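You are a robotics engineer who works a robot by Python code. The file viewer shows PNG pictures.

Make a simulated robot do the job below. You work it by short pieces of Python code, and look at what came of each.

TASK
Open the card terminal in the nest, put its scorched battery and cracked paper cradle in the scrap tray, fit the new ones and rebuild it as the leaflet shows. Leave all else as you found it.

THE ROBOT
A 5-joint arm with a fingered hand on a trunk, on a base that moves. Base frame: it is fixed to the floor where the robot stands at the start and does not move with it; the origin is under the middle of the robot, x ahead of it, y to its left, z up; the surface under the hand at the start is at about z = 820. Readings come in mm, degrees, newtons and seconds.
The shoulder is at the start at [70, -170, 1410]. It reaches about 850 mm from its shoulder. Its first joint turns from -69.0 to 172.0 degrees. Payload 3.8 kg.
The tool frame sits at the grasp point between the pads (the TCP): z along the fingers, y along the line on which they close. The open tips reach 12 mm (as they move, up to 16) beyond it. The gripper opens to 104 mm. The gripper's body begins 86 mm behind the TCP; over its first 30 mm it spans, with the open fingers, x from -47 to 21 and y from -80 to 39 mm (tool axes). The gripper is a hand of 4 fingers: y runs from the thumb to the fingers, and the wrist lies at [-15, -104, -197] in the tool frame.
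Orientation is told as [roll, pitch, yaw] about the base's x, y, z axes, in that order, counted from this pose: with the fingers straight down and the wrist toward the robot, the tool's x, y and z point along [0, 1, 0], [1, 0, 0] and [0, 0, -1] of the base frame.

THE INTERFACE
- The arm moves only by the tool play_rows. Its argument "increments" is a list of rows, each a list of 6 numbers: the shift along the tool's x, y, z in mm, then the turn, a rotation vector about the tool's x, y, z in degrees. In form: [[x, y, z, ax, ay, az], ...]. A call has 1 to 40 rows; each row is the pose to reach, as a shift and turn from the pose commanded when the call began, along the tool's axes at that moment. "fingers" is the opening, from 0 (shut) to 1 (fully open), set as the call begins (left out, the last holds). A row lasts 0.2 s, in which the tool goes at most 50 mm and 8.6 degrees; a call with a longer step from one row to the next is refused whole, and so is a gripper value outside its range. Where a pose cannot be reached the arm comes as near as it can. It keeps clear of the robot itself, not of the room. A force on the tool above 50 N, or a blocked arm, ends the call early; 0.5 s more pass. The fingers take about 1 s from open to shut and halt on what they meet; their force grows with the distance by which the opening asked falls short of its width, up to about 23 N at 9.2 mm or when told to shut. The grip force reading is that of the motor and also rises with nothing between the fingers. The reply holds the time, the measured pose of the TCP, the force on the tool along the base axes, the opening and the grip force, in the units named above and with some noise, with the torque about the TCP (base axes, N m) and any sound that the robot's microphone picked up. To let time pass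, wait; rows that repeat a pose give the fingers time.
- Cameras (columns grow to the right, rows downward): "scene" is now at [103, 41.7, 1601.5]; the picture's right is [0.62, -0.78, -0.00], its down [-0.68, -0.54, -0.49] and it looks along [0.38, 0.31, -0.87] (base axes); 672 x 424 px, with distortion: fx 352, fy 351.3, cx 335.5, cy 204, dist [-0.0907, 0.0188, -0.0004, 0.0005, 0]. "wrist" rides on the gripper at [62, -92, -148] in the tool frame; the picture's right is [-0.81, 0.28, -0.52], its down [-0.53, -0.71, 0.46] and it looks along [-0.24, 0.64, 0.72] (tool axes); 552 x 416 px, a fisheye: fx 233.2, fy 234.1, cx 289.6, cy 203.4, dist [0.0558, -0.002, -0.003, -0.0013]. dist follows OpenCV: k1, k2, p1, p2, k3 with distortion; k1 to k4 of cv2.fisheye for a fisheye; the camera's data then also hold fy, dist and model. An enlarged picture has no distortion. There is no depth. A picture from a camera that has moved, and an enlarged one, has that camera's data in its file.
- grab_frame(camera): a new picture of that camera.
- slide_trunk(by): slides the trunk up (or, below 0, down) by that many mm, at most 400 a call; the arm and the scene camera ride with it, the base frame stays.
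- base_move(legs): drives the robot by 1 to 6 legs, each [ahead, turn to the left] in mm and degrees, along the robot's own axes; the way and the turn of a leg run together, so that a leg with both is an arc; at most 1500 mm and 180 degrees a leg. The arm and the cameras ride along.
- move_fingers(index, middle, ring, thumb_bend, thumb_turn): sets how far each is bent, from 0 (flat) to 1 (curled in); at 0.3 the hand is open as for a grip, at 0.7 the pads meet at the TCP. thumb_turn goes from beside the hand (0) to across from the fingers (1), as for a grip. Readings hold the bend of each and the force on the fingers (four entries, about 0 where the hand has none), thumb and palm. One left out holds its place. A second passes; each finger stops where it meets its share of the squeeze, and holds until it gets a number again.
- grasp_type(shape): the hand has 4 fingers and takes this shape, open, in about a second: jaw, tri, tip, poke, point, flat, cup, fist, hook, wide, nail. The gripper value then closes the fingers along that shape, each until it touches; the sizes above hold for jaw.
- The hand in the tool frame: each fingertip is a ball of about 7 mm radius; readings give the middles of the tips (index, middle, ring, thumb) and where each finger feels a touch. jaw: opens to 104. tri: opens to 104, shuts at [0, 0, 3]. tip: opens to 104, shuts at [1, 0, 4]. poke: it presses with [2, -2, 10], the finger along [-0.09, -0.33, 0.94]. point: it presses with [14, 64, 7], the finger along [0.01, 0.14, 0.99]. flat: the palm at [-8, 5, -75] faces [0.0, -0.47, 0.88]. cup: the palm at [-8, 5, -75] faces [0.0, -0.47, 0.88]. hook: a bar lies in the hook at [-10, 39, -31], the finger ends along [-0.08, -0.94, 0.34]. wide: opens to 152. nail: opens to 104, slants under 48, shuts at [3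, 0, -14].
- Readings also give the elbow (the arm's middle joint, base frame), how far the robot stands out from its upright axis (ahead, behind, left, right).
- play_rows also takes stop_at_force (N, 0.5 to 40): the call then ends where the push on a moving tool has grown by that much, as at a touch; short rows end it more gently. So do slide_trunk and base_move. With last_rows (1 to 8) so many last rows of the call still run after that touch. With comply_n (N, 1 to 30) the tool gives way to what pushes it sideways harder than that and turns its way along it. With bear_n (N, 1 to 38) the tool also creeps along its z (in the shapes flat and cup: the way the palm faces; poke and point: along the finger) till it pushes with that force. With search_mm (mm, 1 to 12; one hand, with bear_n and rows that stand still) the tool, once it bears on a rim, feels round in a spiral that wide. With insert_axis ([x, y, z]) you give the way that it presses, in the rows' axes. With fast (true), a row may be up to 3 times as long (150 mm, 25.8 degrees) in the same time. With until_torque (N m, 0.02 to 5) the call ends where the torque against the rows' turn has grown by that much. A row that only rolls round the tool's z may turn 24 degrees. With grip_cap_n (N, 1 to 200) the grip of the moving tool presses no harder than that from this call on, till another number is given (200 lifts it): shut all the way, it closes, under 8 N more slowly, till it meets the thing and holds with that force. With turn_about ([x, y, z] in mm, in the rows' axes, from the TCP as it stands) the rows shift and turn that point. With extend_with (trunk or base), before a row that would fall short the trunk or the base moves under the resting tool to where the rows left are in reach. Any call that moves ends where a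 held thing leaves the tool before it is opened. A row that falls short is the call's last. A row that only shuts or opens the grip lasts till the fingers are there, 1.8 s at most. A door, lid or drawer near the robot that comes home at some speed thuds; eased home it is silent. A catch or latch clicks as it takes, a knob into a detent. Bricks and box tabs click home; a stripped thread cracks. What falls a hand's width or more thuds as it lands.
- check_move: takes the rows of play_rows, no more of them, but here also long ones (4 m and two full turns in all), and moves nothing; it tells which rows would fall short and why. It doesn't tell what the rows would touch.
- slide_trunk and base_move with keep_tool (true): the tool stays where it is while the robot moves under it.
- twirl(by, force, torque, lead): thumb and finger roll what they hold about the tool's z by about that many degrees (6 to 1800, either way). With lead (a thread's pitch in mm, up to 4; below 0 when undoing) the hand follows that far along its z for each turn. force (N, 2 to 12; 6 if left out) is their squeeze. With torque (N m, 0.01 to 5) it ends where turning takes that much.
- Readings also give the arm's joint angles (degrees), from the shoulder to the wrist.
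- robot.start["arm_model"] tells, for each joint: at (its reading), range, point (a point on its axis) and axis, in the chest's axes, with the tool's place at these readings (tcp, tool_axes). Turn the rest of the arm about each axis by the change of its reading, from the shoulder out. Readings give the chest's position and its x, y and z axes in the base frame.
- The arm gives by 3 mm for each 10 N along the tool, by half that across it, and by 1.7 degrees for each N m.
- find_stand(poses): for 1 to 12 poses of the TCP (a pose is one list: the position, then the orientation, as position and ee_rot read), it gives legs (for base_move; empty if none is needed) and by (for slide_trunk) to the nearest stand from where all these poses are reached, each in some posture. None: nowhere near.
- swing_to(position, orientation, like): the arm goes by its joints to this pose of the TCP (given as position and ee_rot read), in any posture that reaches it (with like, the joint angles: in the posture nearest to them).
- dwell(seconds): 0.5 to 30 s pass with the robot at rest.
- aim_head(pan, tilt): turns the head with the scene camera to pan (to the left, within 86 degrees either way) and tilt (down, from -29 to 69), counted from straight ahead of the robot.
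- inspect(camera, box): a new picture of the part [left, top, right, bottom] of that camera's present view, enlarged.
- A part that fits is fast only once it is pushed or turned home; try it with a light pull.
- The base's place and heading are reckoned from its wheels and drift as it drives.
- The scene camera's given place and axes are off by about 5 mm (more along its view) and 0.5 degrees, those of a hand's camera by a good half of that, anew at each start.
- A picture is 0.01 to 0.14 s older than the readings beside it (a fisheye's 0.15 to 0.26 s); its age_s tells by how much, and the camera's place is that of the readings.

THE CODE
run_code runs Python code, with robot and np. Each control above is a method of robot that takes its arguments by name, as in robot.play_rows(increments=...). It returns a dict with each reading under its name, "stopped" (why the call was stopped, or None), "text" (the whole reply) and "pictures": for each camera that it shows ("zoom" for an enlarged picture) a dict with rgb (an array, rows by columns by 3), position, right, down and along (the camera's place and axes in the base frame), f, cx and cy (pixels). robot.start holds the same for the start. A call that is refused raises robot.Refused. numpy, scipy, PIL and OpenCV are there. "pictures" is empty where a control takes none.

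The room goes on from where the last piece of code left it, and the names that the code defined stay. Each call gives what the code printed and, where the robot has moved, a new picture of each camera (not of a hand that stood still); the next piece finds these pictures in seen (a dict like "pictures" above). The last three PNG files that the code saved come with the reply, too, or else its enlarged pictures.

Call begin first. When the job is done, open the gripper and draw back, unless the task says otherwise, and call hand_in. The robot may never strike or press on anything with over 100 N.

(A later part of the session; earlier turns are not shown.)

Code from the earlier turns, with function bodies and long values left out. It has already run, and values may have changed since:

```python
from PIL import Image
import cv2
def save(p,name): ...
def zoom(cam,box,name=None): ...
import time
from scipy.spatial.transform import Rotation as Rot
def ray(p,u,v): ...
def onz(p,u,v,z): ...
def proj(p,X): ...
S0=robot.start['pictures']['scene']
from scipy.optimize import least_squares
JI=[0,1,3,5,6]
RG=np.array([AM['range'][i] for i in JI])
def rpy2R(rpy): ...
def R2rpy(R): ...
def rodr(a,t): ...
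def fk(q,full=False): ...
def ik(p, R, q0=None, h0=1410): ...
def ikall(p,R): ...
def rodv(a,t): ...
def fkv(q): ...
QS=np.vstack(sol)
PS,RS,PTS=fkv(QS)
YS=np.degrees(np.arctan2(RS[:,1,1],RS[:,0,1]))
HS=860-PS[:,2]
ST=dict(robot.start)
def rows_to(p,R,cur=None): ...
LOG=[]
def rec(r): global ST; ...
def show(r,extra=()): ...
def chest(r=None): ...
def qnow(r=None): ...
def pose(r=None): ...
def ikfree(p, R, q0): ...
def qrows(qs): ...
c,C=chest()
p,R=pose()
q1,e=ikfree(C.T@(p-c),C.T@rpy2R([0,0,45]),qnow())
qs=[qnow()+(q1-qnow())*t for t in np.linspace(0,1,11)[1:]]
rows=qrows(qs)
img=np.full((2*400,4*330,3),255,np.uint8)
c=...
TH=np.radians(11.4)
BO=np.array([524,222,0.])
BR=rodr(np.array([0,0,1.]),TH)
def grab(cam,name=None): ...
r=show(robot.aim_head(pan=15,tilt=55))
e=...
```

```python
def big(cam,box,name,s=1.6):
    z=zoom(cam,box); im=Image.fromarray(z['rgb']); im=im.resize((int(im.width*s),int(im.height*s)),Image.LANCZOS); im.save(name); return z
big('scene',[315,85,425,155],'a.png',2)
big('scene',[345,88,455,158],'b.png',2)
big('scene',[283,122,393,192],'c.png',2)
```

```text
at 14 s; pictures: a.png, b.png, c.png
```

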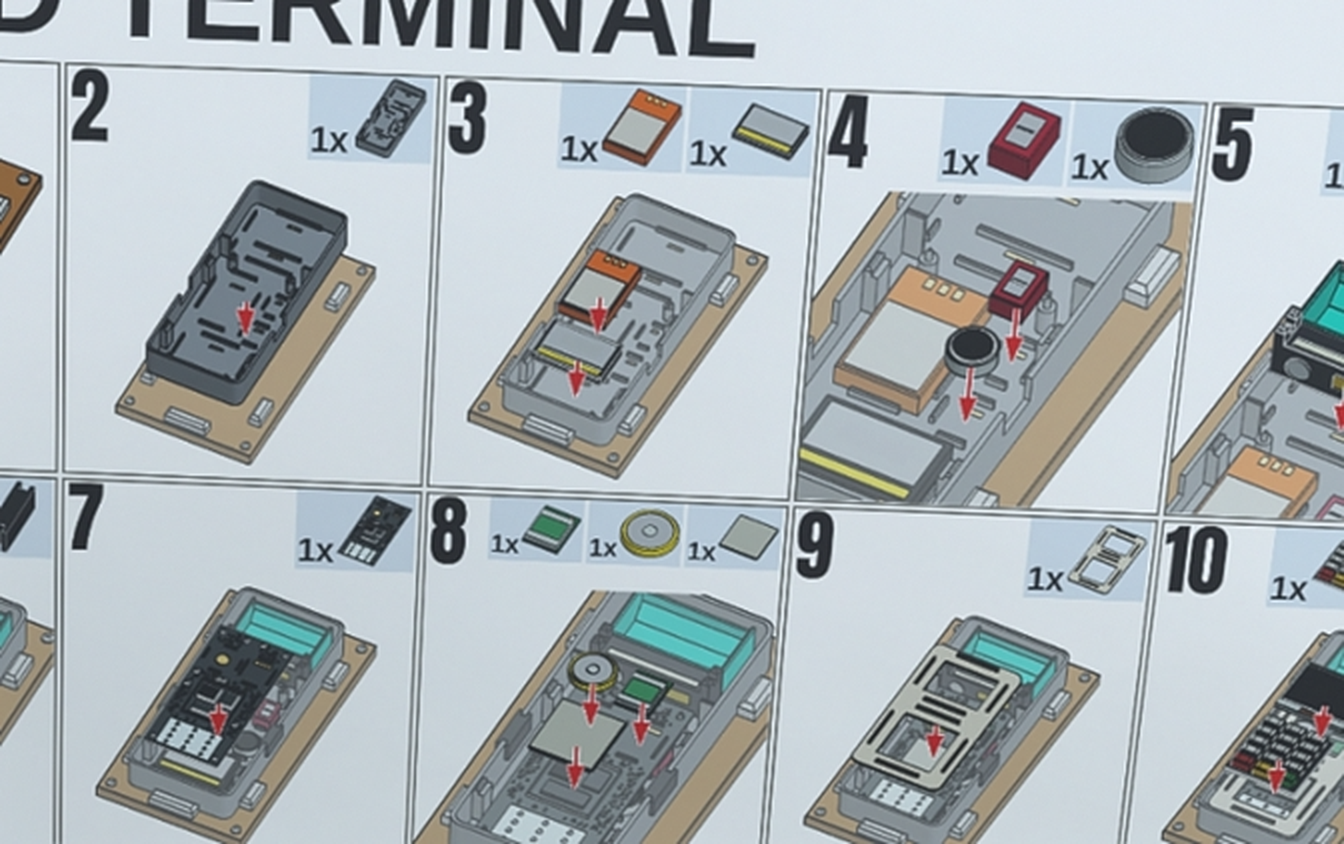

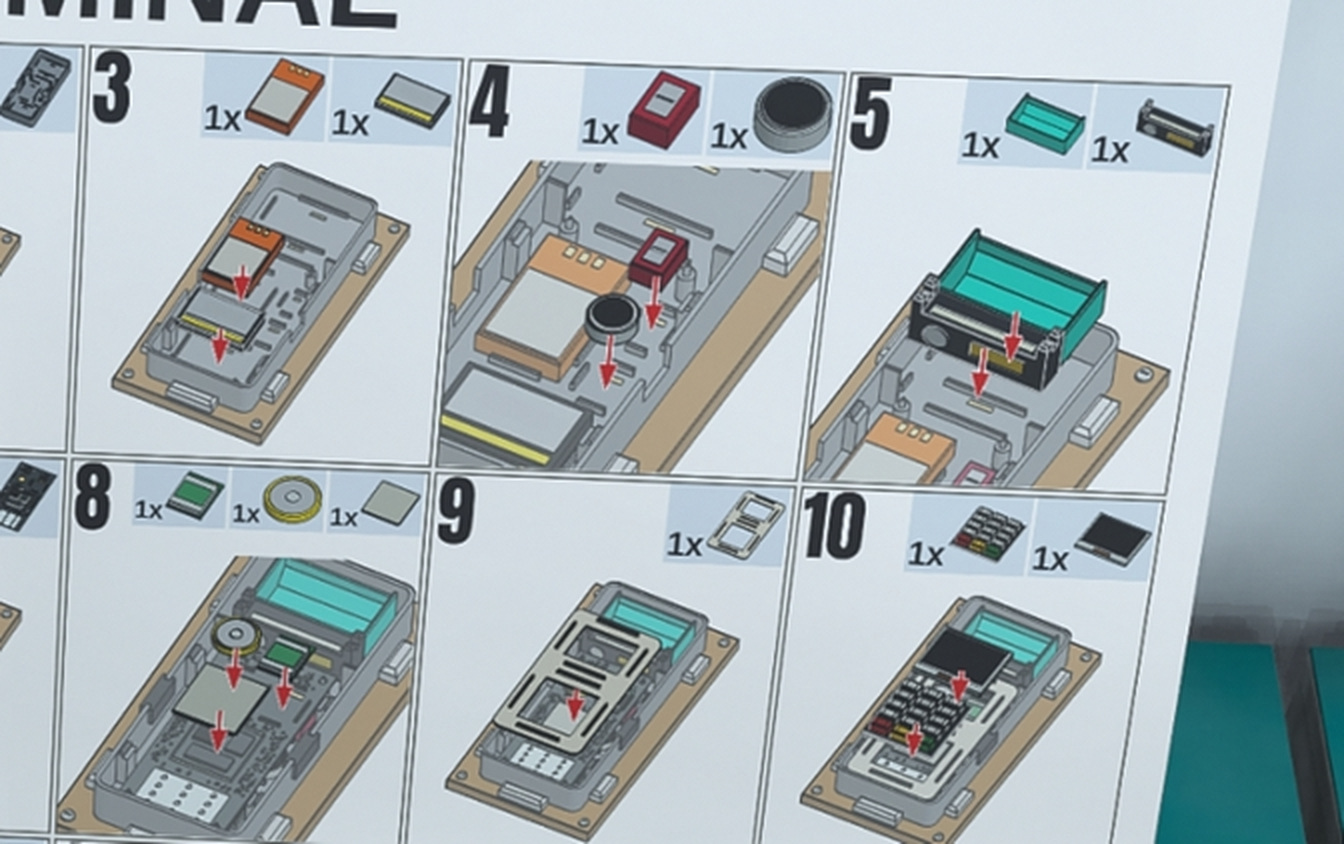

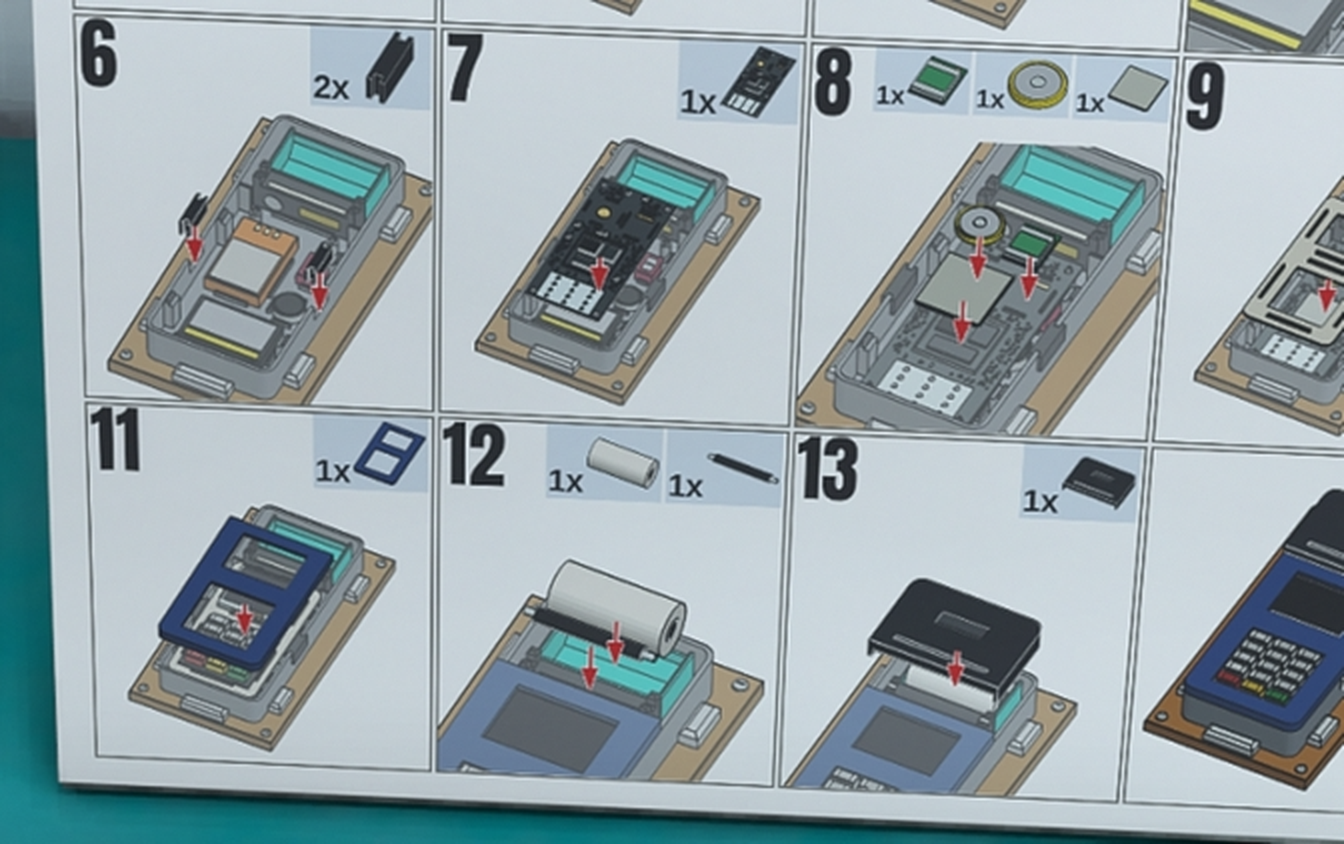

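```python
def toB(p): return (np.asarray(p,float)-BO)@BR
def frB(p): return np.asarray(p,float)@BR.T+BO
def yawB(r=None): return (r or ST)['ee_rot'][2]-np.degrees(TH)
def RB(yaw,rx=0,ry=0): return BR@rpy2R([rx,ry,yaw])
def baseB():
    x,y,h=ST['robot x, y, heading']; b=toB([x,y,0]); return np.array([b[0],b[1],h-np.degrees(TH)])
def plan(xy,R,step=12.,astep=3.):
    # xy in the odometry frame; returns rows, dz along the way, joints
    c,C=chest(); p,Rc=pose()
    pc=C.T@(p-c); Rcc=C.T@Rc
    pt=C.T@(np.r_[xy[:2],p[2]]-c); Rt=C.T@R
    q,e=ikfree(pc,Rcc,qnow()); p0,R0_=fk(q)
    rv=Rot.from_matrix(Rcc.T@Rt).as_rotvec()
    n=int(max(1,np.ceil(np.linalg.norm(pt-pc)/step),np.ceil(np.degrees(np.linalg.norm(rv))/astep)))
    while True:
        n=min(n,38); qq=q.copy(); rows=[]; dz=[]; qs=[]
        for t in np.linspace(0,1,n+1)[1:]:
            qq,e=ikfree(pc+(pt-pc)*t,Rcc@Rot.from_rotvec(rv*t).as_matrix(),qq)
            if e>0.05 or (qq<RG[:,0]+1).any() or (qq>RG[:,1]-1).any(): raise ValueError('no reach at t=%.2f q=%s e=%.2f'%(t,qq,e))
            P,RR=fk(qq); qs.append(qq); dz.append(P[2]-p0[2])
            rows.append([float(v) for v in np.r_[R0_.T@(P-p0),np.degrees(Rot.from_matrix(R0_.T@RR).as_rotvec())]])
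        mx=np.linalg.norm(np.diff(np.vstack([np.zeros(3),np.array(rows)[:,:3]]),axis=0),axis=1).max()
        if mx<step*1.6 or n>=38: break
        n=int(np.ceil(n*mx/step/1.3))+1
    return rows,np.array(dz),np.array(qs)
def trunk(by,quiet=True,**k):
    r=robot.slide_trunk(by=float(by),**k)
    return rec(r) if quiet and not r['stopped'] else show(r)
def toz(z,**k):
    d=z-ST['position'][2]
    while abs(d)>0.4:
        s=float(np.clip(d,-390,390)); r=trunk(s,**k)
        if r['stopped'] or abs(d)<=390: return r
        d=z-ST['position'][2]
    return ST
def arm(xy,R,zmin=None,step=12.,astep=3.,**k):
    rows,dz,qs=plan(xy,R,step,astep)
    if zmin is not None:
        low=ST['position'][2]+min(0,dz.min())
        if low<zmin-0.5: trunk(zmin-low)
    r=robot.play_rows(increments=rows+[rows[-1]],**k)
    return show(r) if (r['stopped'] or 'out of reach' in r['text']) else rec(r)
def pb(tag=''):
    p=toB(ST['position']); e=R2rpy(BR.T@pose()[1])
    print(tag,'B',p,'rpy',e,'F',ST['contact_force'],'w',ST['width'],'h',ST['chest position'][2],'base',baseB())
arm([380,-500],rpy2R([0,0,0]),zmin=1050); pb()
show(robot.base_move(legs=[[0,110]])); pb()
```

```text
B [-281.95 -679.88 1049.7 ] rpy [  0.3   0.  -11.2] F [0.7, 0.0, 0.0] w 103.6 h 1485.2 base [-556.66 -115.76  -11.6 ]
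t 23.8 pos [373.1, 503.6, 1048.2] rot [0.2, 0.1, 106.3] F [-0.3, -0.3, 0.7] w 103.6 h 1485.7 q [-52.9, 93.5, 94.7, -4.5, 93.5] stop None
 B [ -92.26  305.87 1048.2 ] rpy [ 0.2  0.1 94.9] F [-0.3, -0.3, 0.7] w 103.6 h 1485.7 base [-559.99 -112.02   94.7 ]
at 24 s; pictures: scene, wrist
```

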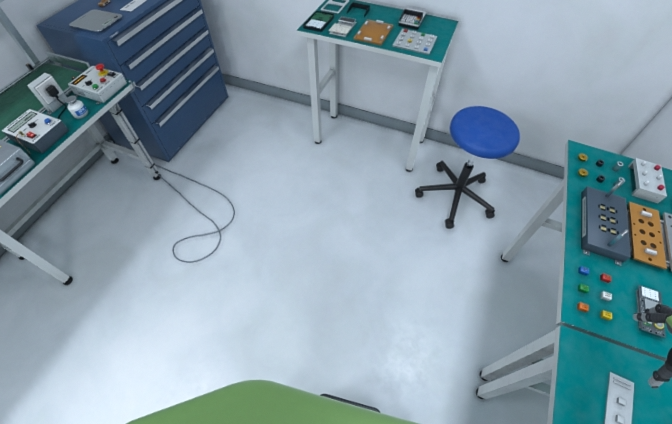

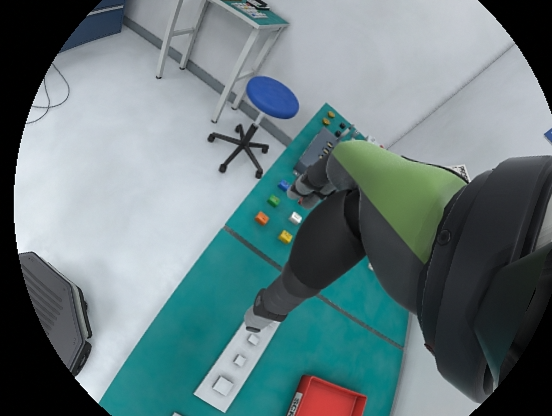

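```python
show(robot.base_move(legs=[[0,3],[-320,0]])); pb()
b=baseB(); show(robot.base_move(legs=[[0,float(90-b[2])]])); pb()
r=show(robot.aim_head(pan=-52,tilt=52)); print(r['text'])
```

```text
t 26.5 pos [455.9, 217.4, 1049.1] rot [0.2, 0.0, 108.7] F [0.7, -0.9, 0.2] w 103.6 h 1486.2 q [-52.9, 93.5, 94.7, -4.5, 93.5] stop None
 B [ -67.67    8.95 1049.1 ] rpy [ 0.2  0.  97.3] F [0.7, -0.9, 0.2] w 103.6 h 1486.2 base [-512.31 -434.1    97.2 ]
t 27.9 pos [519.8, 167.7, 1049.8] rot [0.3, -0.1, 101.8] F [0.3, 0.0, 0.6] w 103.5 h 1484.4 q [-52.9, 93.4, 94.7, -4.5, 93.5] stop None
 B [ -14.85  -52.4  1049.8 ] rpy [ 0.3 -0.1 90.4] F [0.3, 0.0, 0.6] w 103.5 h 1484.4 base [-516.16 -436.49   90.  ]
t 29.7 pos [519.9, 167.8, 1049.3] rot [0.2, -0.1, 101.8] F [0.2, -0.8, 0.4] w 103.5 h 1485.1 q [-52.9, 93.4, 94.7, -4.5, 93.4] stop None
time: 29.7
position: [519.9, 167.8, 1049.3]
ee_rot: [0.2, -0.1, 101.8]
contact_force: [0.2, -0.8, 0.4]
moment: [-0.02, -0.03, 0.03]
width: 103.5
finger_force: 0.0
shape: jaw
bend: [0.3, 0.3, 0.3, 0.3, 0.97]
finger forces: [0.0, 0.0, 0.0, 0.0, 0.0, 0.0]
fingertips: [[5.9, 57.8, 2.9], [-11.3, 59.8, 4.2], [-28.0, 58.6, 0.0], [-0.3, -59.4, 1.3]]
joint angles: [-52.9, 93.4, 0.0, 94.7, 0.0, -4.5, 93.4]
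elbow: [584.0, -98.7, 1473.5]
trunk travel left (down, up): [-938.0, 2.0]
robot x, y, heading: [104.3, -307.9, 101.4]
stands out: [457.0, 272.0, 309.0, 581.0]
chest position: [106.1, -304.6, 1485.1]
chest axes: [[-0.1996, 0.9799, 0.0], [-0.9799, -0.1996, 0.0003], [0.0003, 0.0001, 1.0]]
head pan, tilt: [-52.1, 52.1]
at 30 s; pictures: scene, wrist
```

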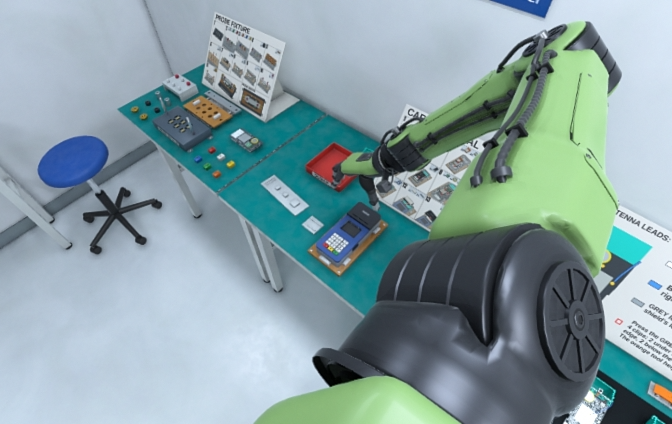

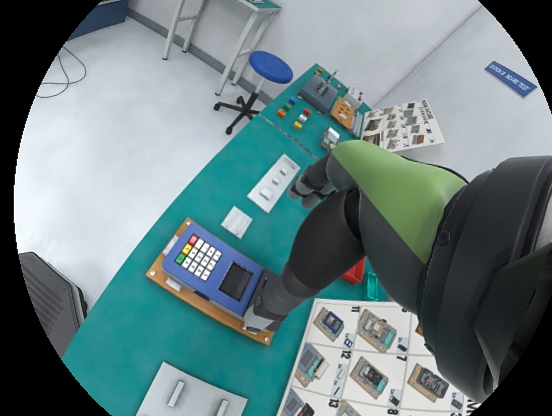

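```python
for i in range(4):
    r=robot.inspect(camera='wrist',box=[140,210,300,350]); z=r['pictures']['zoom']
    print(r.get('position'),r.get('ee_rot'),{k:(np.round(v,4).tolist()) for k,v in z.items() if k!='rgb'},z['rgb'].shape)
save(z,'a.png'); print(r['text'])
for i in range(6):
    r=robot.dwell(seconds=0.5); print(r['position'],r['ee_rot'],r['chest position'],r['robot x, y, heading'],r['contact_force'])
    r=robot.grab_frame(camera='wrist'); print('   ',r['pictures']['wrist']['position'],np.round(r['pictures']['wrist']['along'],4).tolist())
```

```text
None None {'position': [477.4, 64.9, 1198.3], 'right': [0.7403, 0.4326, 0.5148], 'down': [0.6639, -0.5912, -0.458], 'along': [0.1063, 0.6808, -0.7247], 'f': 622.6, 'cx': 520.5, 'cy': 12.9, 'age_s': 0.203} (552, 552, 3)
None None {'position': [477.4, 64.9, 1198.3], 'right': [0.7403, 0.4326, 0.5148], 'down': [0.6639, -0.5912, -0.458], 'along': [0.1063, 0.6808, -0.7247], 'f': 622.6, 'cx': 520.5, 'cy': 12.9, 'age_s': 0.203} (552, 552, 3)
None None {'position': [477.4, 64.9, 1198.3], 'right': [0.7403, 0.4326, 0.5148], 'down': [0.6639, -0.5912, -0.458], 'along': [0.1063, 0.6808, -0.7247], 'f': 622.6, 'cx': 520.5, 'cy': 12.9, 'age_s': 0.203} (552, 552, 3)
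None None {'position': [477.4, 64.9, 1198.3], 'right': [0.7403, 0.4326, 0.5148], 'down': [0.6639, -0.5912, -0.458], 'along': [0.1063, 0.6808, -0.7247], 'f': 622.6, 'cx': 520.5, 'cy': 12.9, 'age_s': 0.203} (552, 552, 3)
2.67 times; it has an f, cx and cy of its own
[519.8, 167.8, 1049.3] [0.2, -0.1, 101.8] [106.1, -304.6, 1485.1] [104.3, -307.9, 101.4] [0.1, 0.4, -0.2]
    [ 477.4   65.  1198.3] [0.1063, 0.6808, -0.7247]
[519.8, 167.8, 1049.3] [0.2, -0.1, 101.8] [106.1, -304.6, 1485.1] [104.3, -307.9, 101.4] [-0.6, 1.9, -0.3]
    [ 477.3   65.  1198.3] [0.1063, 0.6808, -0.7247]
[519.8, 167.8, 1049.3] [0.2, -0.1, 101.8] [106.1, -304.6, 1485.1] [104.3, -307.9, 101.4] [0.1, -0.1, -0.5]
    [ 477.3   64.9 1198.3] [0.1063, 0.6807, -0.7247]
[519.8, 167.8, 1049.3] [0.2, -0.1, 101.8] [106.1, -304.6, 1485.1] [104.3, -307.9, 101.4] [-0.9, -0.7, 0.6]
    [ 477.4   65.  1198.3] [0.1063, 0.6808, -0.7247]
[519.8, 167.8, 1049.3] [0.2, -0.1, 101.8] [106.1, -304.6, 1485.1] [104.3, -307.9, 101.4] [-0.1, 0.2, -0.3]
    [ 477.4   65.  1198.3] [0.1063, 0.6808, -0.7247]
[519.8, 167.8, 1049.3] [0.2, -0.1, 101.8] [106.1, -304.6, 1485.1] [104.3, -307.9, 101.4] [0.7, -0.5, 0.8]
    [ 477.4   65.  1198.3] [0.1063, 0.6808, -0.7247]
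at 33 s; pictures: scene, wrist, a.png
```

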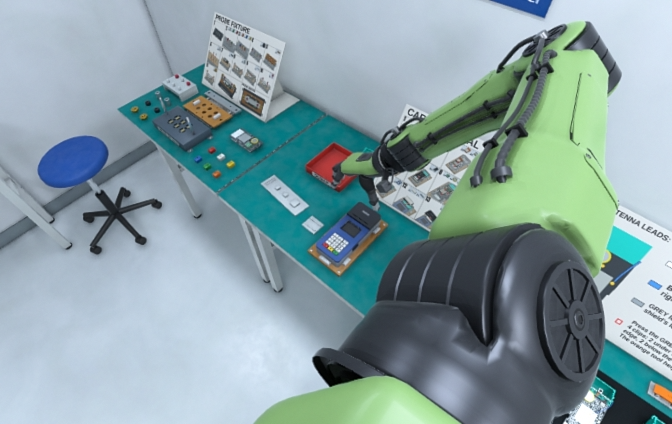

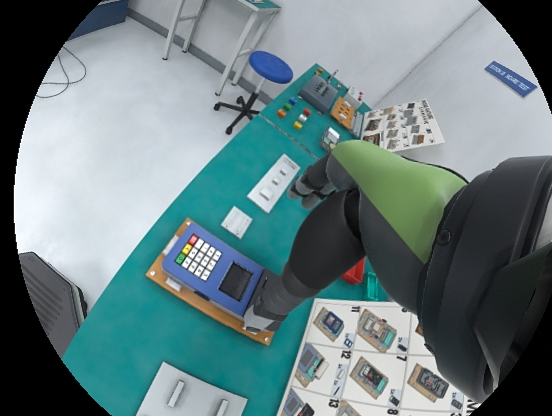

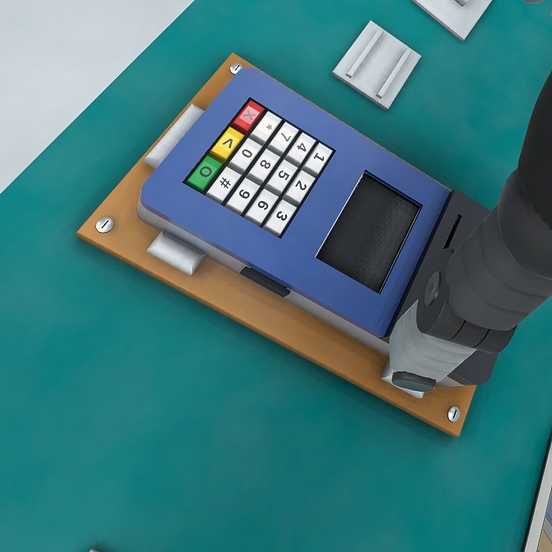

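```python
CAL={'wrist':(np.zeros(3),np.zeros(3)),'scene':(np.zeros(3),np.zeros(3))}  # rotvec, shift in the camera's axes
FULL={'wrist':robot.start['pictures']['wrist'],'scene':robot.start['pictures']['scene']}
def corr(p,cal=None):
    rv,dt=cal if cal is not None else CAL[p['cam']]
    M=np.array([p['right'],p['down'],p['along']],float).T
    U,_,Vt=np.linalg.svd(M); M=U@Vt
    M2=M@Rot.from_rotvec(rv).as_matrix()
    q=dict(p); q['position']=np.array(p['position'],float)+M@dt; q['right'],q['down'],q['along']=M2.T
    return q
def inB(p,frame=None):
    # the picture's camera in bench coordinates
    q=corr(p); O,R=frame if frame is not None else (BO,BR)
    q['position']=R.T@(q['position']-O)
    for k in ('right','down','along'): q[k]=R.T@q[k]
    q['raw']=p
    return q
def look(cam,P,half,name=None):
    g=grab(cam); g['cam']=cam; gb=inB(g); P=np.array(P,float)
    if half is None: return gb
    d=P-gb['position']; dist=np.linalg.norm(d); uv=proj(gb,P)[0]
    hp=half/dist*g['f']; H,W=g['rgb'].shape[:2]
    hx,hy=(hp,hp) if cam=='wrist' else (hp*W/H,hp)
    box=[max(0,uv[0]-hx),max(0,uv[1]-hy),min(W,uv[0]+hx),min(H,uv[1]+hy)]
    z=zoom(cam,np.round(box)); z['cam']=cam; z['st']={k:ST[k] for k in ('position','ee_rot','robot x, y, heading')}
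    if name: save(z,name)
    return inB(z)
def projp(p,X):
    X=np.asarray(X,float)-p['position']; zc=X@p['along']
    return np.stack([p['f']*(X@p['right'])/zc+p['cx'],p.get('fy',p['f'])*(X@p['down'])/zc+p['cy']],-1)
def ortho(p,z,X0,X1,Y0,Y1,s=5.):
    # picture up = +X, picture left = +Y
    xs=X1-(np.arange(int((X1-X0)*s))+.5)/s; ys=Y1-(np.arange(int((Y1-Y0)*s))+.5)/s
    G=np.stack(list(np.meshgrid(xs,ys,indexing='ij'))+[np.full((len(xs),len(ys)),float(z))],-1)
    uv=projp(p,G).astype(np.float32)
    return cv2.remap(p['rgb'],uv[...,0],uv[...,1],cv2.INTER_CUBIC)
def settle(s=0.5): return rec(robot.dwell(seconds=s))
def goB(X,Y,z=None,yaw=None,rx=0,ry=0,zmin=None,**k):
    if yaw is None: yaw=yawB()
    if zmin is None: zmin=min(ST['position'][2],z if z is not None else 1e9)
    r=arm(frB([X,Y,0]),RB(yaw,rx,ry),zmin=zmin,**k)
    if z is not None and not r['stopped']: toz(z)
    return settle()
VW=[]
toz(990)
for X,Y,z,yaw,rx,ry in [(10,0,980,90,0,0),(10,0,940,90,0,0),(10,30,950,60,0,0),(20,0,950,120,0,0),(10,60,950,90,0,0),(-20,-40,950,90,0,0)]:
    goB(X,Y,z,yaw,rx,ry); pb(); VW.append(look('wrist',[-45,0,860],60))
Image.fromarray(np.vstack([np.hstack([v['rgb'] for v in VW[:3]]),np.hstack([v['rgb'] for v in VW[3:6]])])).save('a.png')
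```

```text
B [ 11.8   -1.67 980.6 ] rpy [ 0.2  0.  89.8] F [-0.8, -0.4, -0.2] w 103.5 h 1374.1 base [-516.16 -436.49   90.  ]
 B [  8.79   0.57 941.4 ] rpy [-0.2  0.2 90. ] F [0.8, -0.4, 0.0] w 103.5 h 1334.8 base [-516.16 -436.49   90.  ]
Traceback (most recent call last):
  File "code17", line 47, in <module>
    goB(X,Y,z,yaw,rx,ry); pb(); VW.append(look('wrist',[-45,0,860],60))
    ~~~^^^^^^^^^^^^^^^^^
  File "code17", line 41, in goB
    r=arm(frB([X,Y,0]),RB(yaw,rx,ry),zmin=zmin,**k)
  File "code14", line 38, in arm
    rows,dz,qs=plan(xy,R,step,astep)
               ~~~~^^^^^^^^^^^^^^^^^
  File "code14", line 20, in plan
    if e>0.05 or (qq<RG[:,0]+1).any() or (qq>RG[:,1]-1).any(): raise ValueError('no reach at t=%.2f q=%s e=%.2f'%(t,qq,e))
                                                               ^^^^^^^^^^^^^^^^^^^^^^^^^^^^^^^^^^^^^^^^^^^^^^^^^^^^^^^^^^^
ValueError: no reach at t=0.91 q=[-65.38 118.85  90.49 -18.93 142.62] e=0.00
at 40 s; pictures: scene, wrist, 080_zoom.png, 085_zoom.png
```

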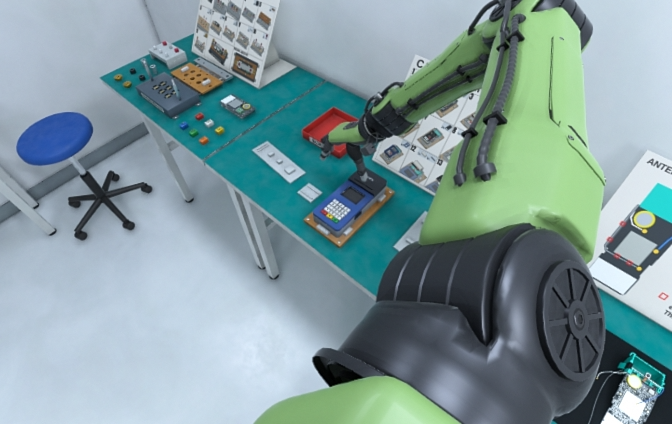

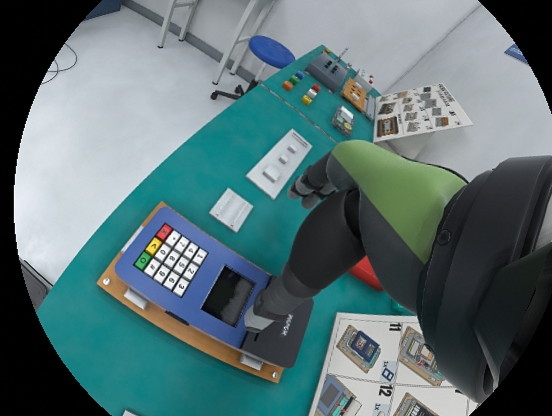

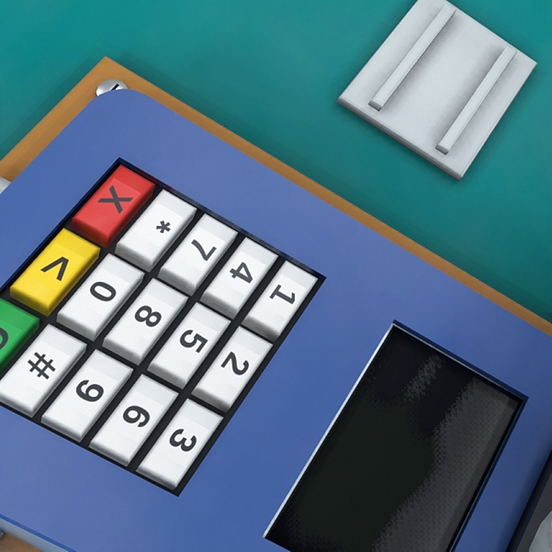

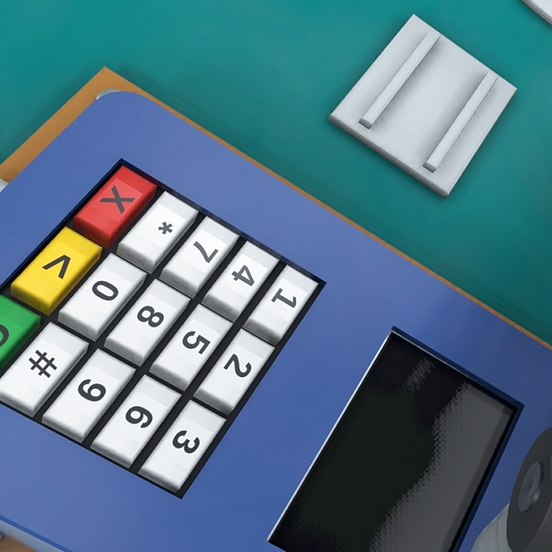

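```python
for X,Y,z,yaw,rx,ry in [(10,0,960,70,0,0),(20,0,960,120,0,0),(10,0,960,140,0,0),(10,60,950,90,0,0),(-20,-40,960,100,0,0),(10,0,965,100,14,0),(10,0,965,100,-14,0),(10,0,965,100,0,14),(10,0,965,100,0,-14)]:
    try:
        rows,dz,qs=plan(frB([X,Y,0]),RB(yaw,rx,ry))
        if ST['chest position'][2]-dz.min()+10>1487: print('too high',X,Y,yaw,rx,ry,dz.min()); continue
        goB(X,Y,z,yaw,rx,ry); pb(); VW.append(look('wrist',[-50,0,860],60))
    except ValueError as e: print(e)
goB(10,0,960,90)
ims=[cv2.resize(ortho(v,862,-95,-15,-40,40,4),(320,320)) for v in VW]
while len(ims)%4: ims.append(np.zeros_like(ims[0]))
Image.fromarray(np.vstack([np.hstack(ims[i:i+4]) for i in range(0,len(ims),4)])).save('a.png')
```

```text
B [ 10.26  -0.74 960.2 ] rpy [ 0.2 -0.1 70. ] F [0.9, -0.1, -0.1] w 103.5 h 1368.3 base [-516.16 -436.49   90.  ]
 B [ 17.92  -2.19 959.  ] rpy [ -0.3   0.1 120.2] F [0.4, -0.3, 0.8] w 103.5 h 1310.4 base [-516.16 -436.49   90.  ]
 B [ 10.53   0.63 960.2 ] rpy [ -0.2  -0.2 139.8] F [0.1, 0.0, -0.8] w 103.5 h 1273.5 base [-516.16 -436.49   90.  ]
 B [ 11.08  62.54 948.3 ] rpy [ 0.2  0.2 90.1] F [0.2, 0.1, -0.4] w 103.5 h 1287.2 base [-516.16 -436.49   90.  ]
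 B [-20.32 -40.07 960.5 ] rpy [  0.    0.  100.1] F [-0.1, 0.9, 0.1] w 103.5 h 1383.6 base [-516.16 -436.49   90.  ]
 B [  8.34   0.87 965.9 ] rpy [ 14.   0. 100.] F [-0.8, 0.1, -0.2] w 103.5 h 1307.3 base [-516.16 -436.49   90.  ]
 B [  9.69  -0.02 966.  ] rpy [-13.9  -0.1  99.9] F [-0.6, 1.0, -0.3] w 103.5 h 1360.4 base [-516.16 -436.49   90.  ]
no reach at t=1.00 q=[-65.21 118.61  77.16  17.22 109.56] e=0.00
 B [ 10.87   0.26 966.1 ] rpy [  0.  -14.2 100.2] F [0.0, -0.5, 0.7] w 103.5 h 1352.1 base [-516.16 -436.49   90.  ]
at 80 s; pictures: scene, wrist, a.png
```

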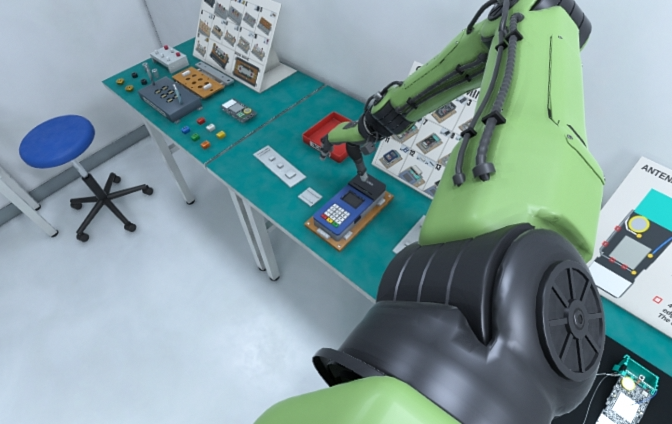

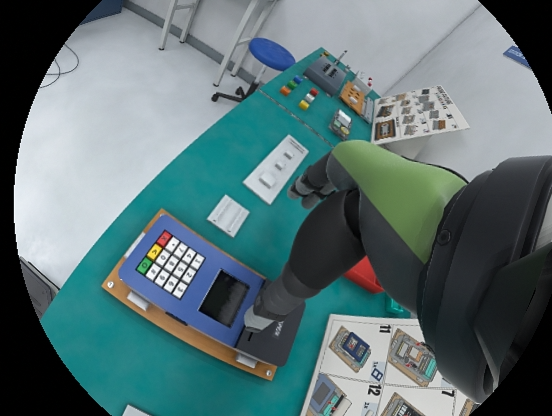

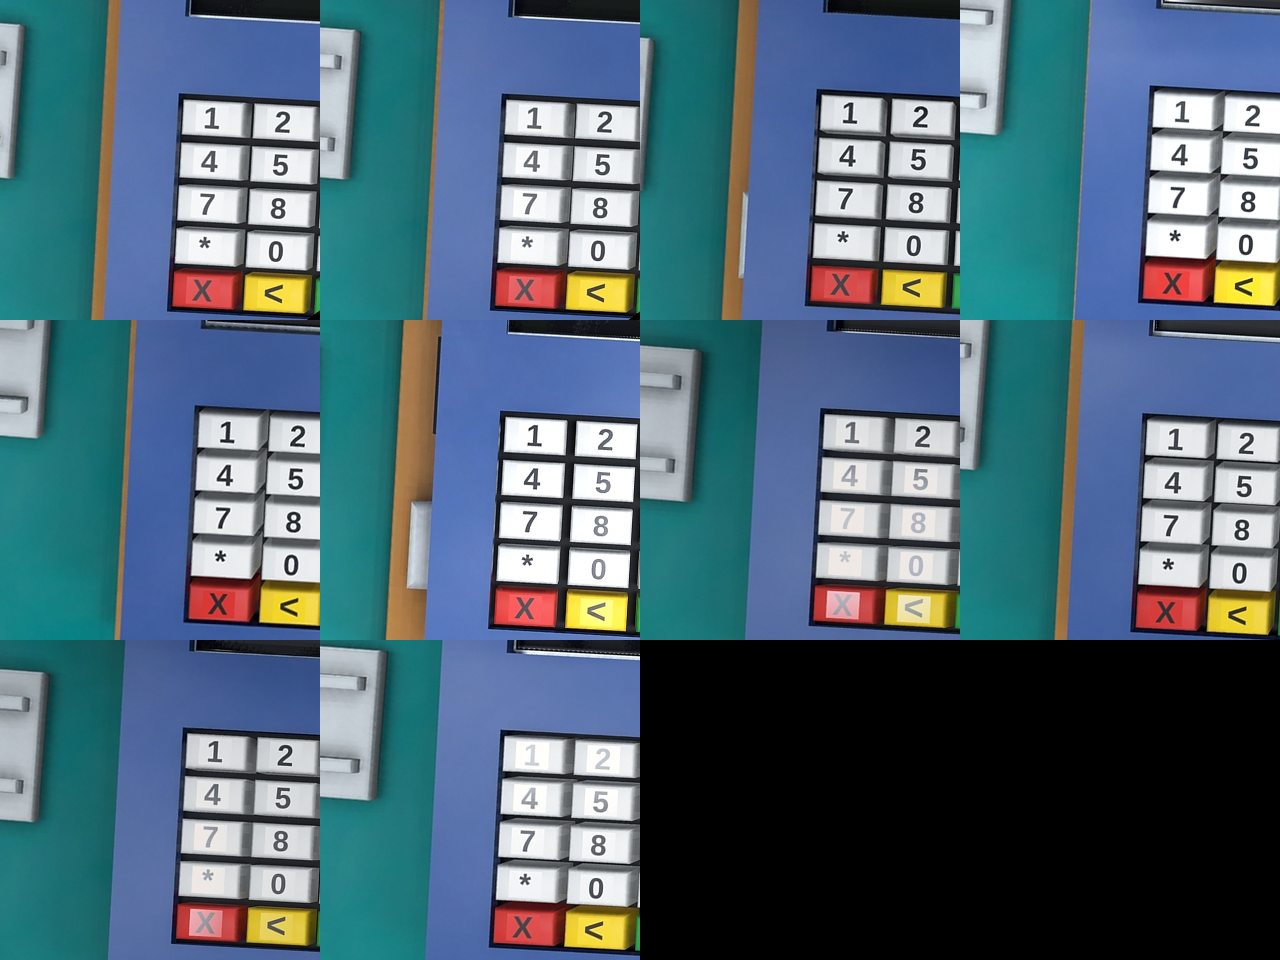

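```python
def gray(a): return cv2.cvtColor(a,cv2.COLOR_RGB2GRAY).astype(np.float32)
def subpeak(m):
    _,mx,_,(j,i)=cv2.minMaxLoc(m)
    di=dj=0
    if 0<i<m.shape[0]-1: di=0.5*(m[i-1,j]-m[i+1,j])/(m[i-1,j]-2*m[i,j]+m[i+1,j])
    if 0<j<m.shape[1]-1: dj=0.5*(m[i,j-1]-m[i,j+1])/(m[i,j-1]-2*m[i,j]+m[i,j+1])
    return i+di,j+dj,mx
def patch(v,P,h,s=10): return gray(ortho(v,P[2],P[0]-h,P[0]+h,P[1]-h,P[1]+h,s))
def match(tpl,v,P,h,srch,s=10):
    im=patch(v,P,h+srch,s); m=cv2.matchTemplate(im,tpl,cv2.TM_CCOEFF_NORMED); i,j,sc=subpeak(m)
    return np.array([P[0]+srch-i/s,P[1]+srch-j/s,P[2]]),sc
keys=[]
for r_ in range(4):
    for c_ in range(3):
        keys.append([-15-(118+43*r_+4*c_)/4, 40-(212-2.5*r_+71*c_)/4, 862])
keys=np.array(keys)
obs=[]
for k,P in enumerate(keys):
    tpl=patch(VW[0],P,3.6)
    for i,v in enumerate(VW):
        Q,sc=match(tpl,v,P,3.6,4.5); uv=projp(v,Q)
        if sc>0.75 and (uv>15).all() and (uv<537).all(): obs.append((i,k,*uv))
print(len(obs))
def ba(x,obs,views,ret=False):
    cal=(x[:3]/1000,x[3:6]); X=x[6:].reshape(-1,3); out=[]
    vs=[]
    for v in views:
        q=corr(v['raw'],cal); q['position']=BR.T@(q['position']-BO)
        for kk in ('right','down','along'): q[kk]=BR.T@q[kk]
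        vs.append(q)
    for i,k,u,w in obs:
        v=vs[i]; out.append((projp(v,X[k])-[u,w])*((X[k]-v['position'])@v['along'])/v['f'])
    out=np.array(out)
    return out if ret else np.r_[out.ravel(),x[:3]/5*0.1,x[3:6]/3*0.1]
s=least_squares(ba,np.r_[np.zeros(6),keys.ravel()],args=(obs,VW),loss='soft_l1',f_scale=0.2)
e=ba(s.x,obs,VW,True); print('cal',s.x[:6],'rms',e.std()); print(s.x[6:].reshape(-1,3))
for i in range(len(VW)): m=np.array([o[0]==i for o in obs]); print(i,m.sum(),e[m].mean(0),e[m].std(0))
J=s.jac; print('sd',np.sqrt(np.diag(np.linalg.inv(J.T@J)))[:9]*0.1)
```

```text
119
cal [-0.91  4.22 -4.85  3.69  0.55 -0.66] rms 0.4087421739249629
[[-39.28 -13.68 866.69]
 [-40.25 -31.24 866.73]
 [-41.22 -48.8  866.79]
 [-49.9  -13.08 866.65]
 [-50.87 -30.64 866.7 ]
 [-51.85 -48.19 866.73]
 [-60.52 -12.48 866.62]
 [-61.49 -30.04 866.66]
 [-62.38 -47.7  867.01]
 [-71.13 -11.89 866.6 ]
 [-72.1  -29.45 866.63]
 [-73.08 -46.99 866.63]]
0 12 [0.46 0.43] [0.04 0.04]
1 12 [0.99 0.01] [0.03 0.03]
2 12 [-0.04 -0.7 ] [0.03 0.04]
3 12 [-0.09 -0.75] [0.01 0.01]
4 12 [0.44 0.09] [0.02 0.05]
5 11 [-0.01  0.2 ] [0.03 0.04]
6 12 [-0.59  0.2 ] [0.03 0.01]
7 12 [ 0.03 -0.1 ] [0.02 0.02]
8 12 [-0.28  0.12] [0.07 0.05]
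9 12 [-0.13 -0.29] [0.02 0.01]
sd [0.97 1.23 1.27 0.36 0.28 0.16 0.1  0.1  0.26]
at 80 s; pictures: none, as the robot has not moved
```

```python
CAL['wrist']=(s.x[:3]/1000,s.x[3:6].copy())
K3=s.x[6:].reshape(-1,3).copy()
def shiftframe(d,ang):
    # the new frame has its origin at d (old bench coordinates) and is turned by ang degrees
    global BO,BR,TH
    BO=BO+BR@np.array([d[0],d[1],d[2] if len(d)>2 else 0.]); TH=TH+np.radians(ang); BR=rodr(np.array([0,0,1.]),TH)
K3w=frB(K3)
ang=np.degrees(np.arctan2(K3[1,1]-K3[10,1],K3[1,0]-K3[10,0])); print(ang)
shiftframe([0,K3[1,1]+40.25*np.tan(np.radians(ang))],ang); print(toB(K3w))
def grid(im,X0,X1,Y0,Y1,s,step=10,col=(255,255,0)):
    im=im.copy(); ov=im.copy()
    for x in np.arange(np.ceil(X0/step)*step,X1,step):
        i=int(round((X1-x)*s-.5)); cv2.line(ov,(0,i),(im.shape[1],i),col,1)
    for y in np.arange(np.ceil(Y0/step)*step,Y1,step):
        j=int(round((Y1-y)*s-.5)); cv2.line(ov,(j,0),(j,im.shape[0]),col,1)
    im=cv2.addWeighted(im,.7,ov,.3,0)
    for x in np.arange(np.ceil(X0/step)*step,X1,step): cv2.putText(im,'%g'%x,(1,int((X1-x)*s)+4),0,.38,(255,0,255),1,cv2.LINE_AA)
    for y in np.arange(np.ceil(Y0/step)*step,Y1,step): cv2.putText(im,'%g'%y,(int((Y1-y)*s)-9,10),0,.38,(255,0,255),1,cv2.LINE_AA)
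    return im
def og(v,z,X0,X1,Y0,Y1,s=5,step=10): return grid(ortho(v,z,X0,X1,Y0,Y1,s),X0,X1,Y0,Y1,s,step)
def out(ims,name='a.png'):
    H=max(i.shape[0] for i in ims); Image.fromarray(np.hstack([np.pad(i,((0,H-i.shape[0]),(0,4),(0,0))) for i in ims])).save(name)
goB(125,60,1010,90); pb()
A=look('wrist',[0,0,845],140,'b.png')
out([og(A,830,-130,130,-75,75,4),og(A,866.7,-130,130,-75,75,4)])
```

```text
-3.2159905681813608
[[-40.33  17.59 866.69]
 [-40.31   0.   866.73]
 [-40.3  -17.59 866.79]
 [-50.96  17.59 866.65]
 [-50.95  -0.   866.7 ]
 [-50.94 -17.58 866.73]
 [-61.61  17.59 866.62]
 [-61.58   0.   866.66]
 [-61.49 -17.68 867.01]
 [-72.23  17.58 866.6 ]
 [-72.21   0.   866.63]
 [-72.2  -17.57 866.63]]
 B [ 128.48   58.95 1009.8 ] rpy [-0.2  -0.2  89.72] F [-1.0, 0.1, 0.0] w 103.5 h 1328.8 base [-492.74 -431.31   93.22]
at 84 s; pictures: scene, wrist, b.png, a.png
```

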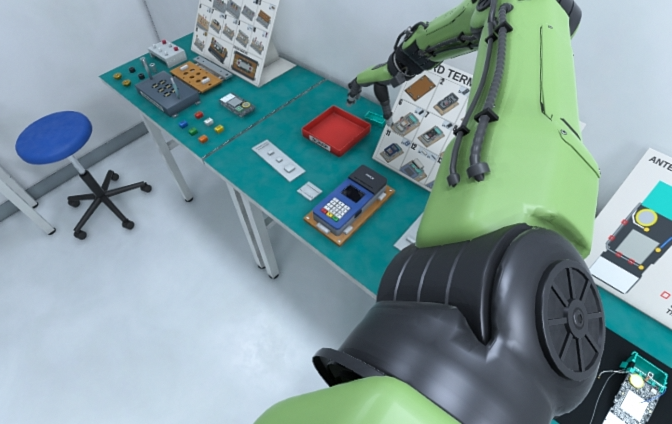

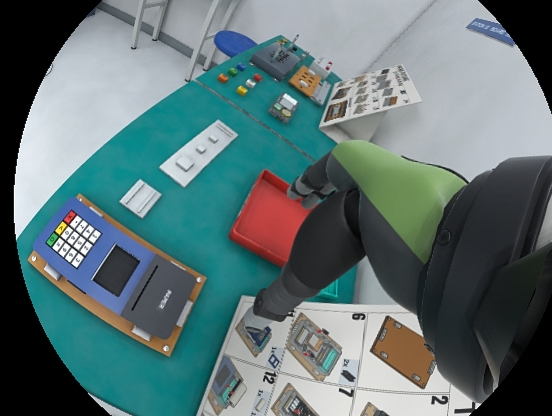

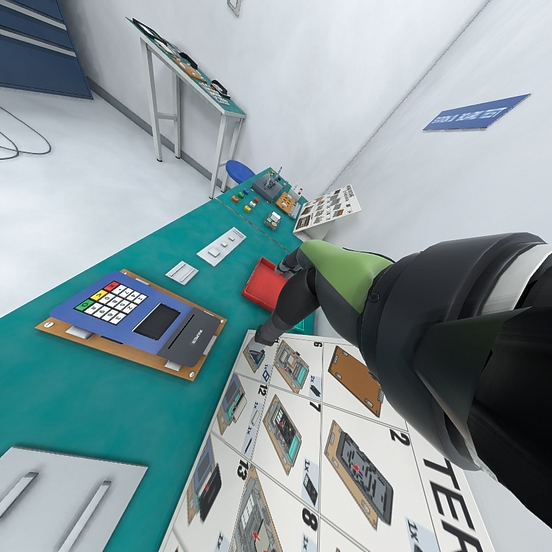

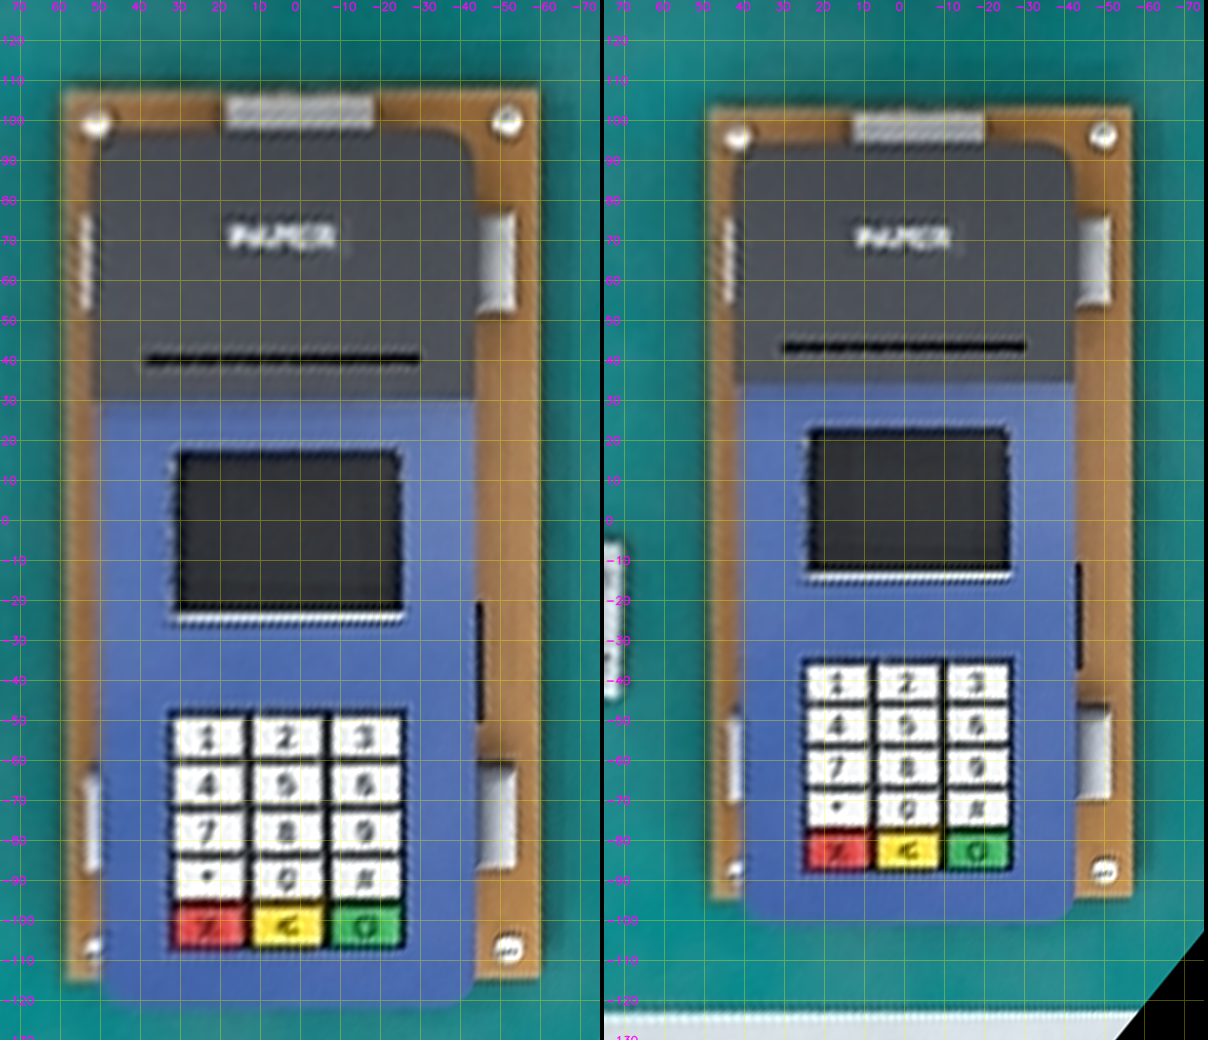

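```python
def view(cam,P,half,N=1000,k=None,name=None,up=None,asp=1.0):
    g=grab(cam); g['cam']=cam; gb=inB(g); P=np.array(P,float)
    d=P-gb['position']; dist=np.linalg.norm(d); a=d/dist
    upv=np.array([0,0,1.]) if up is None else np.array(up,float)
    rt=np.cross(a,upv); rt/=np.linalg.norm(rt); dn=np.cross(a,rt)
    Hh=int(N*asp); f=N/2/(half/dist)
    V=dict(position=gb['position'].copy(),right=rt,down=dn,along=a,f=f,cx=(N-1)/2,cy=(Hh-1)/2,cam=cam,time=ST['time'],tcp=toB(ST['position']),R=BR.T@pose()[1])
    V['camR']=np.array([gb['right'],gb['down'],gb['along']]).T
    uu,vv=np.meshgrid(np.arange(N),np.arange(Hh)); D=((uu-V['cx'])/f)[...,None]*rt+((vv-V['cy'])/f)[...,None]*dn+a
    if k is None: k=int(np.clip(np.ceil(min(f,g['f']*6)/f*N/420),1,4))
    ky=max(1,int(round(k*asp)))
    img=np.zeros((Hh,N,3),np.uint8); H,W=g['rgb'].shape[:2]
    ei=np.linspace(0,Hh,ky+1).astype(int); ej=np.linspace(0,N,k+1).astype(int)
    for i in range(ky):
        for j in range(k):
            Dt=D[ei[i]:ei[i+1],ej[j]:ej[j+1]]
            bd=np.vstack([Dt[0,::20],Dt[-1,::20],Dt[::20,0],Dt[::20,-1],Dt[-1:,-1]])
            uv=proj(gb,gb['position']+bd*200)
            box=[max(0,np.floor(uv[:,0].min())-2),max(0,np.floor(uv[:,1].min())-2),min(W,np.ceil(uv[:,0].max())+2),min(H,np.ceil(uv[:,1].max())+2)]
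            if box[2]-box[0]<8 or box[3]-box[1]<8: continue
            try: z=zoom(cam,box)
            except robot.Refused as e: continue
            z['cam']=cam
            for kk in ('position','right','down','along'): z[kk]=g[kk]
            zb=inB(z); m=projp(zb,zb['position']+Dt).astype(np.float32)
            img[ei[i]:ei[i+1],ej[j]:ej[j+1]]=cv2.remap(z['rgb'],m[...,0],m[...,1],cv2.INTER_CUBIC)
    V['rgb']=img
    if name: save(V,name)
    return V
t=time.time(); A=view('wrist',[5,0,845],135,1300,name='b.png',up=[1,0,0]); print(time.time()-t)
out([og(A,830,-130,130,-75,75,4.5),og(A,866.7,-130,130,-75,75,4.5)])
```

```text
8.922035694122314
at 84 s; pictures: b.png, a.png
```

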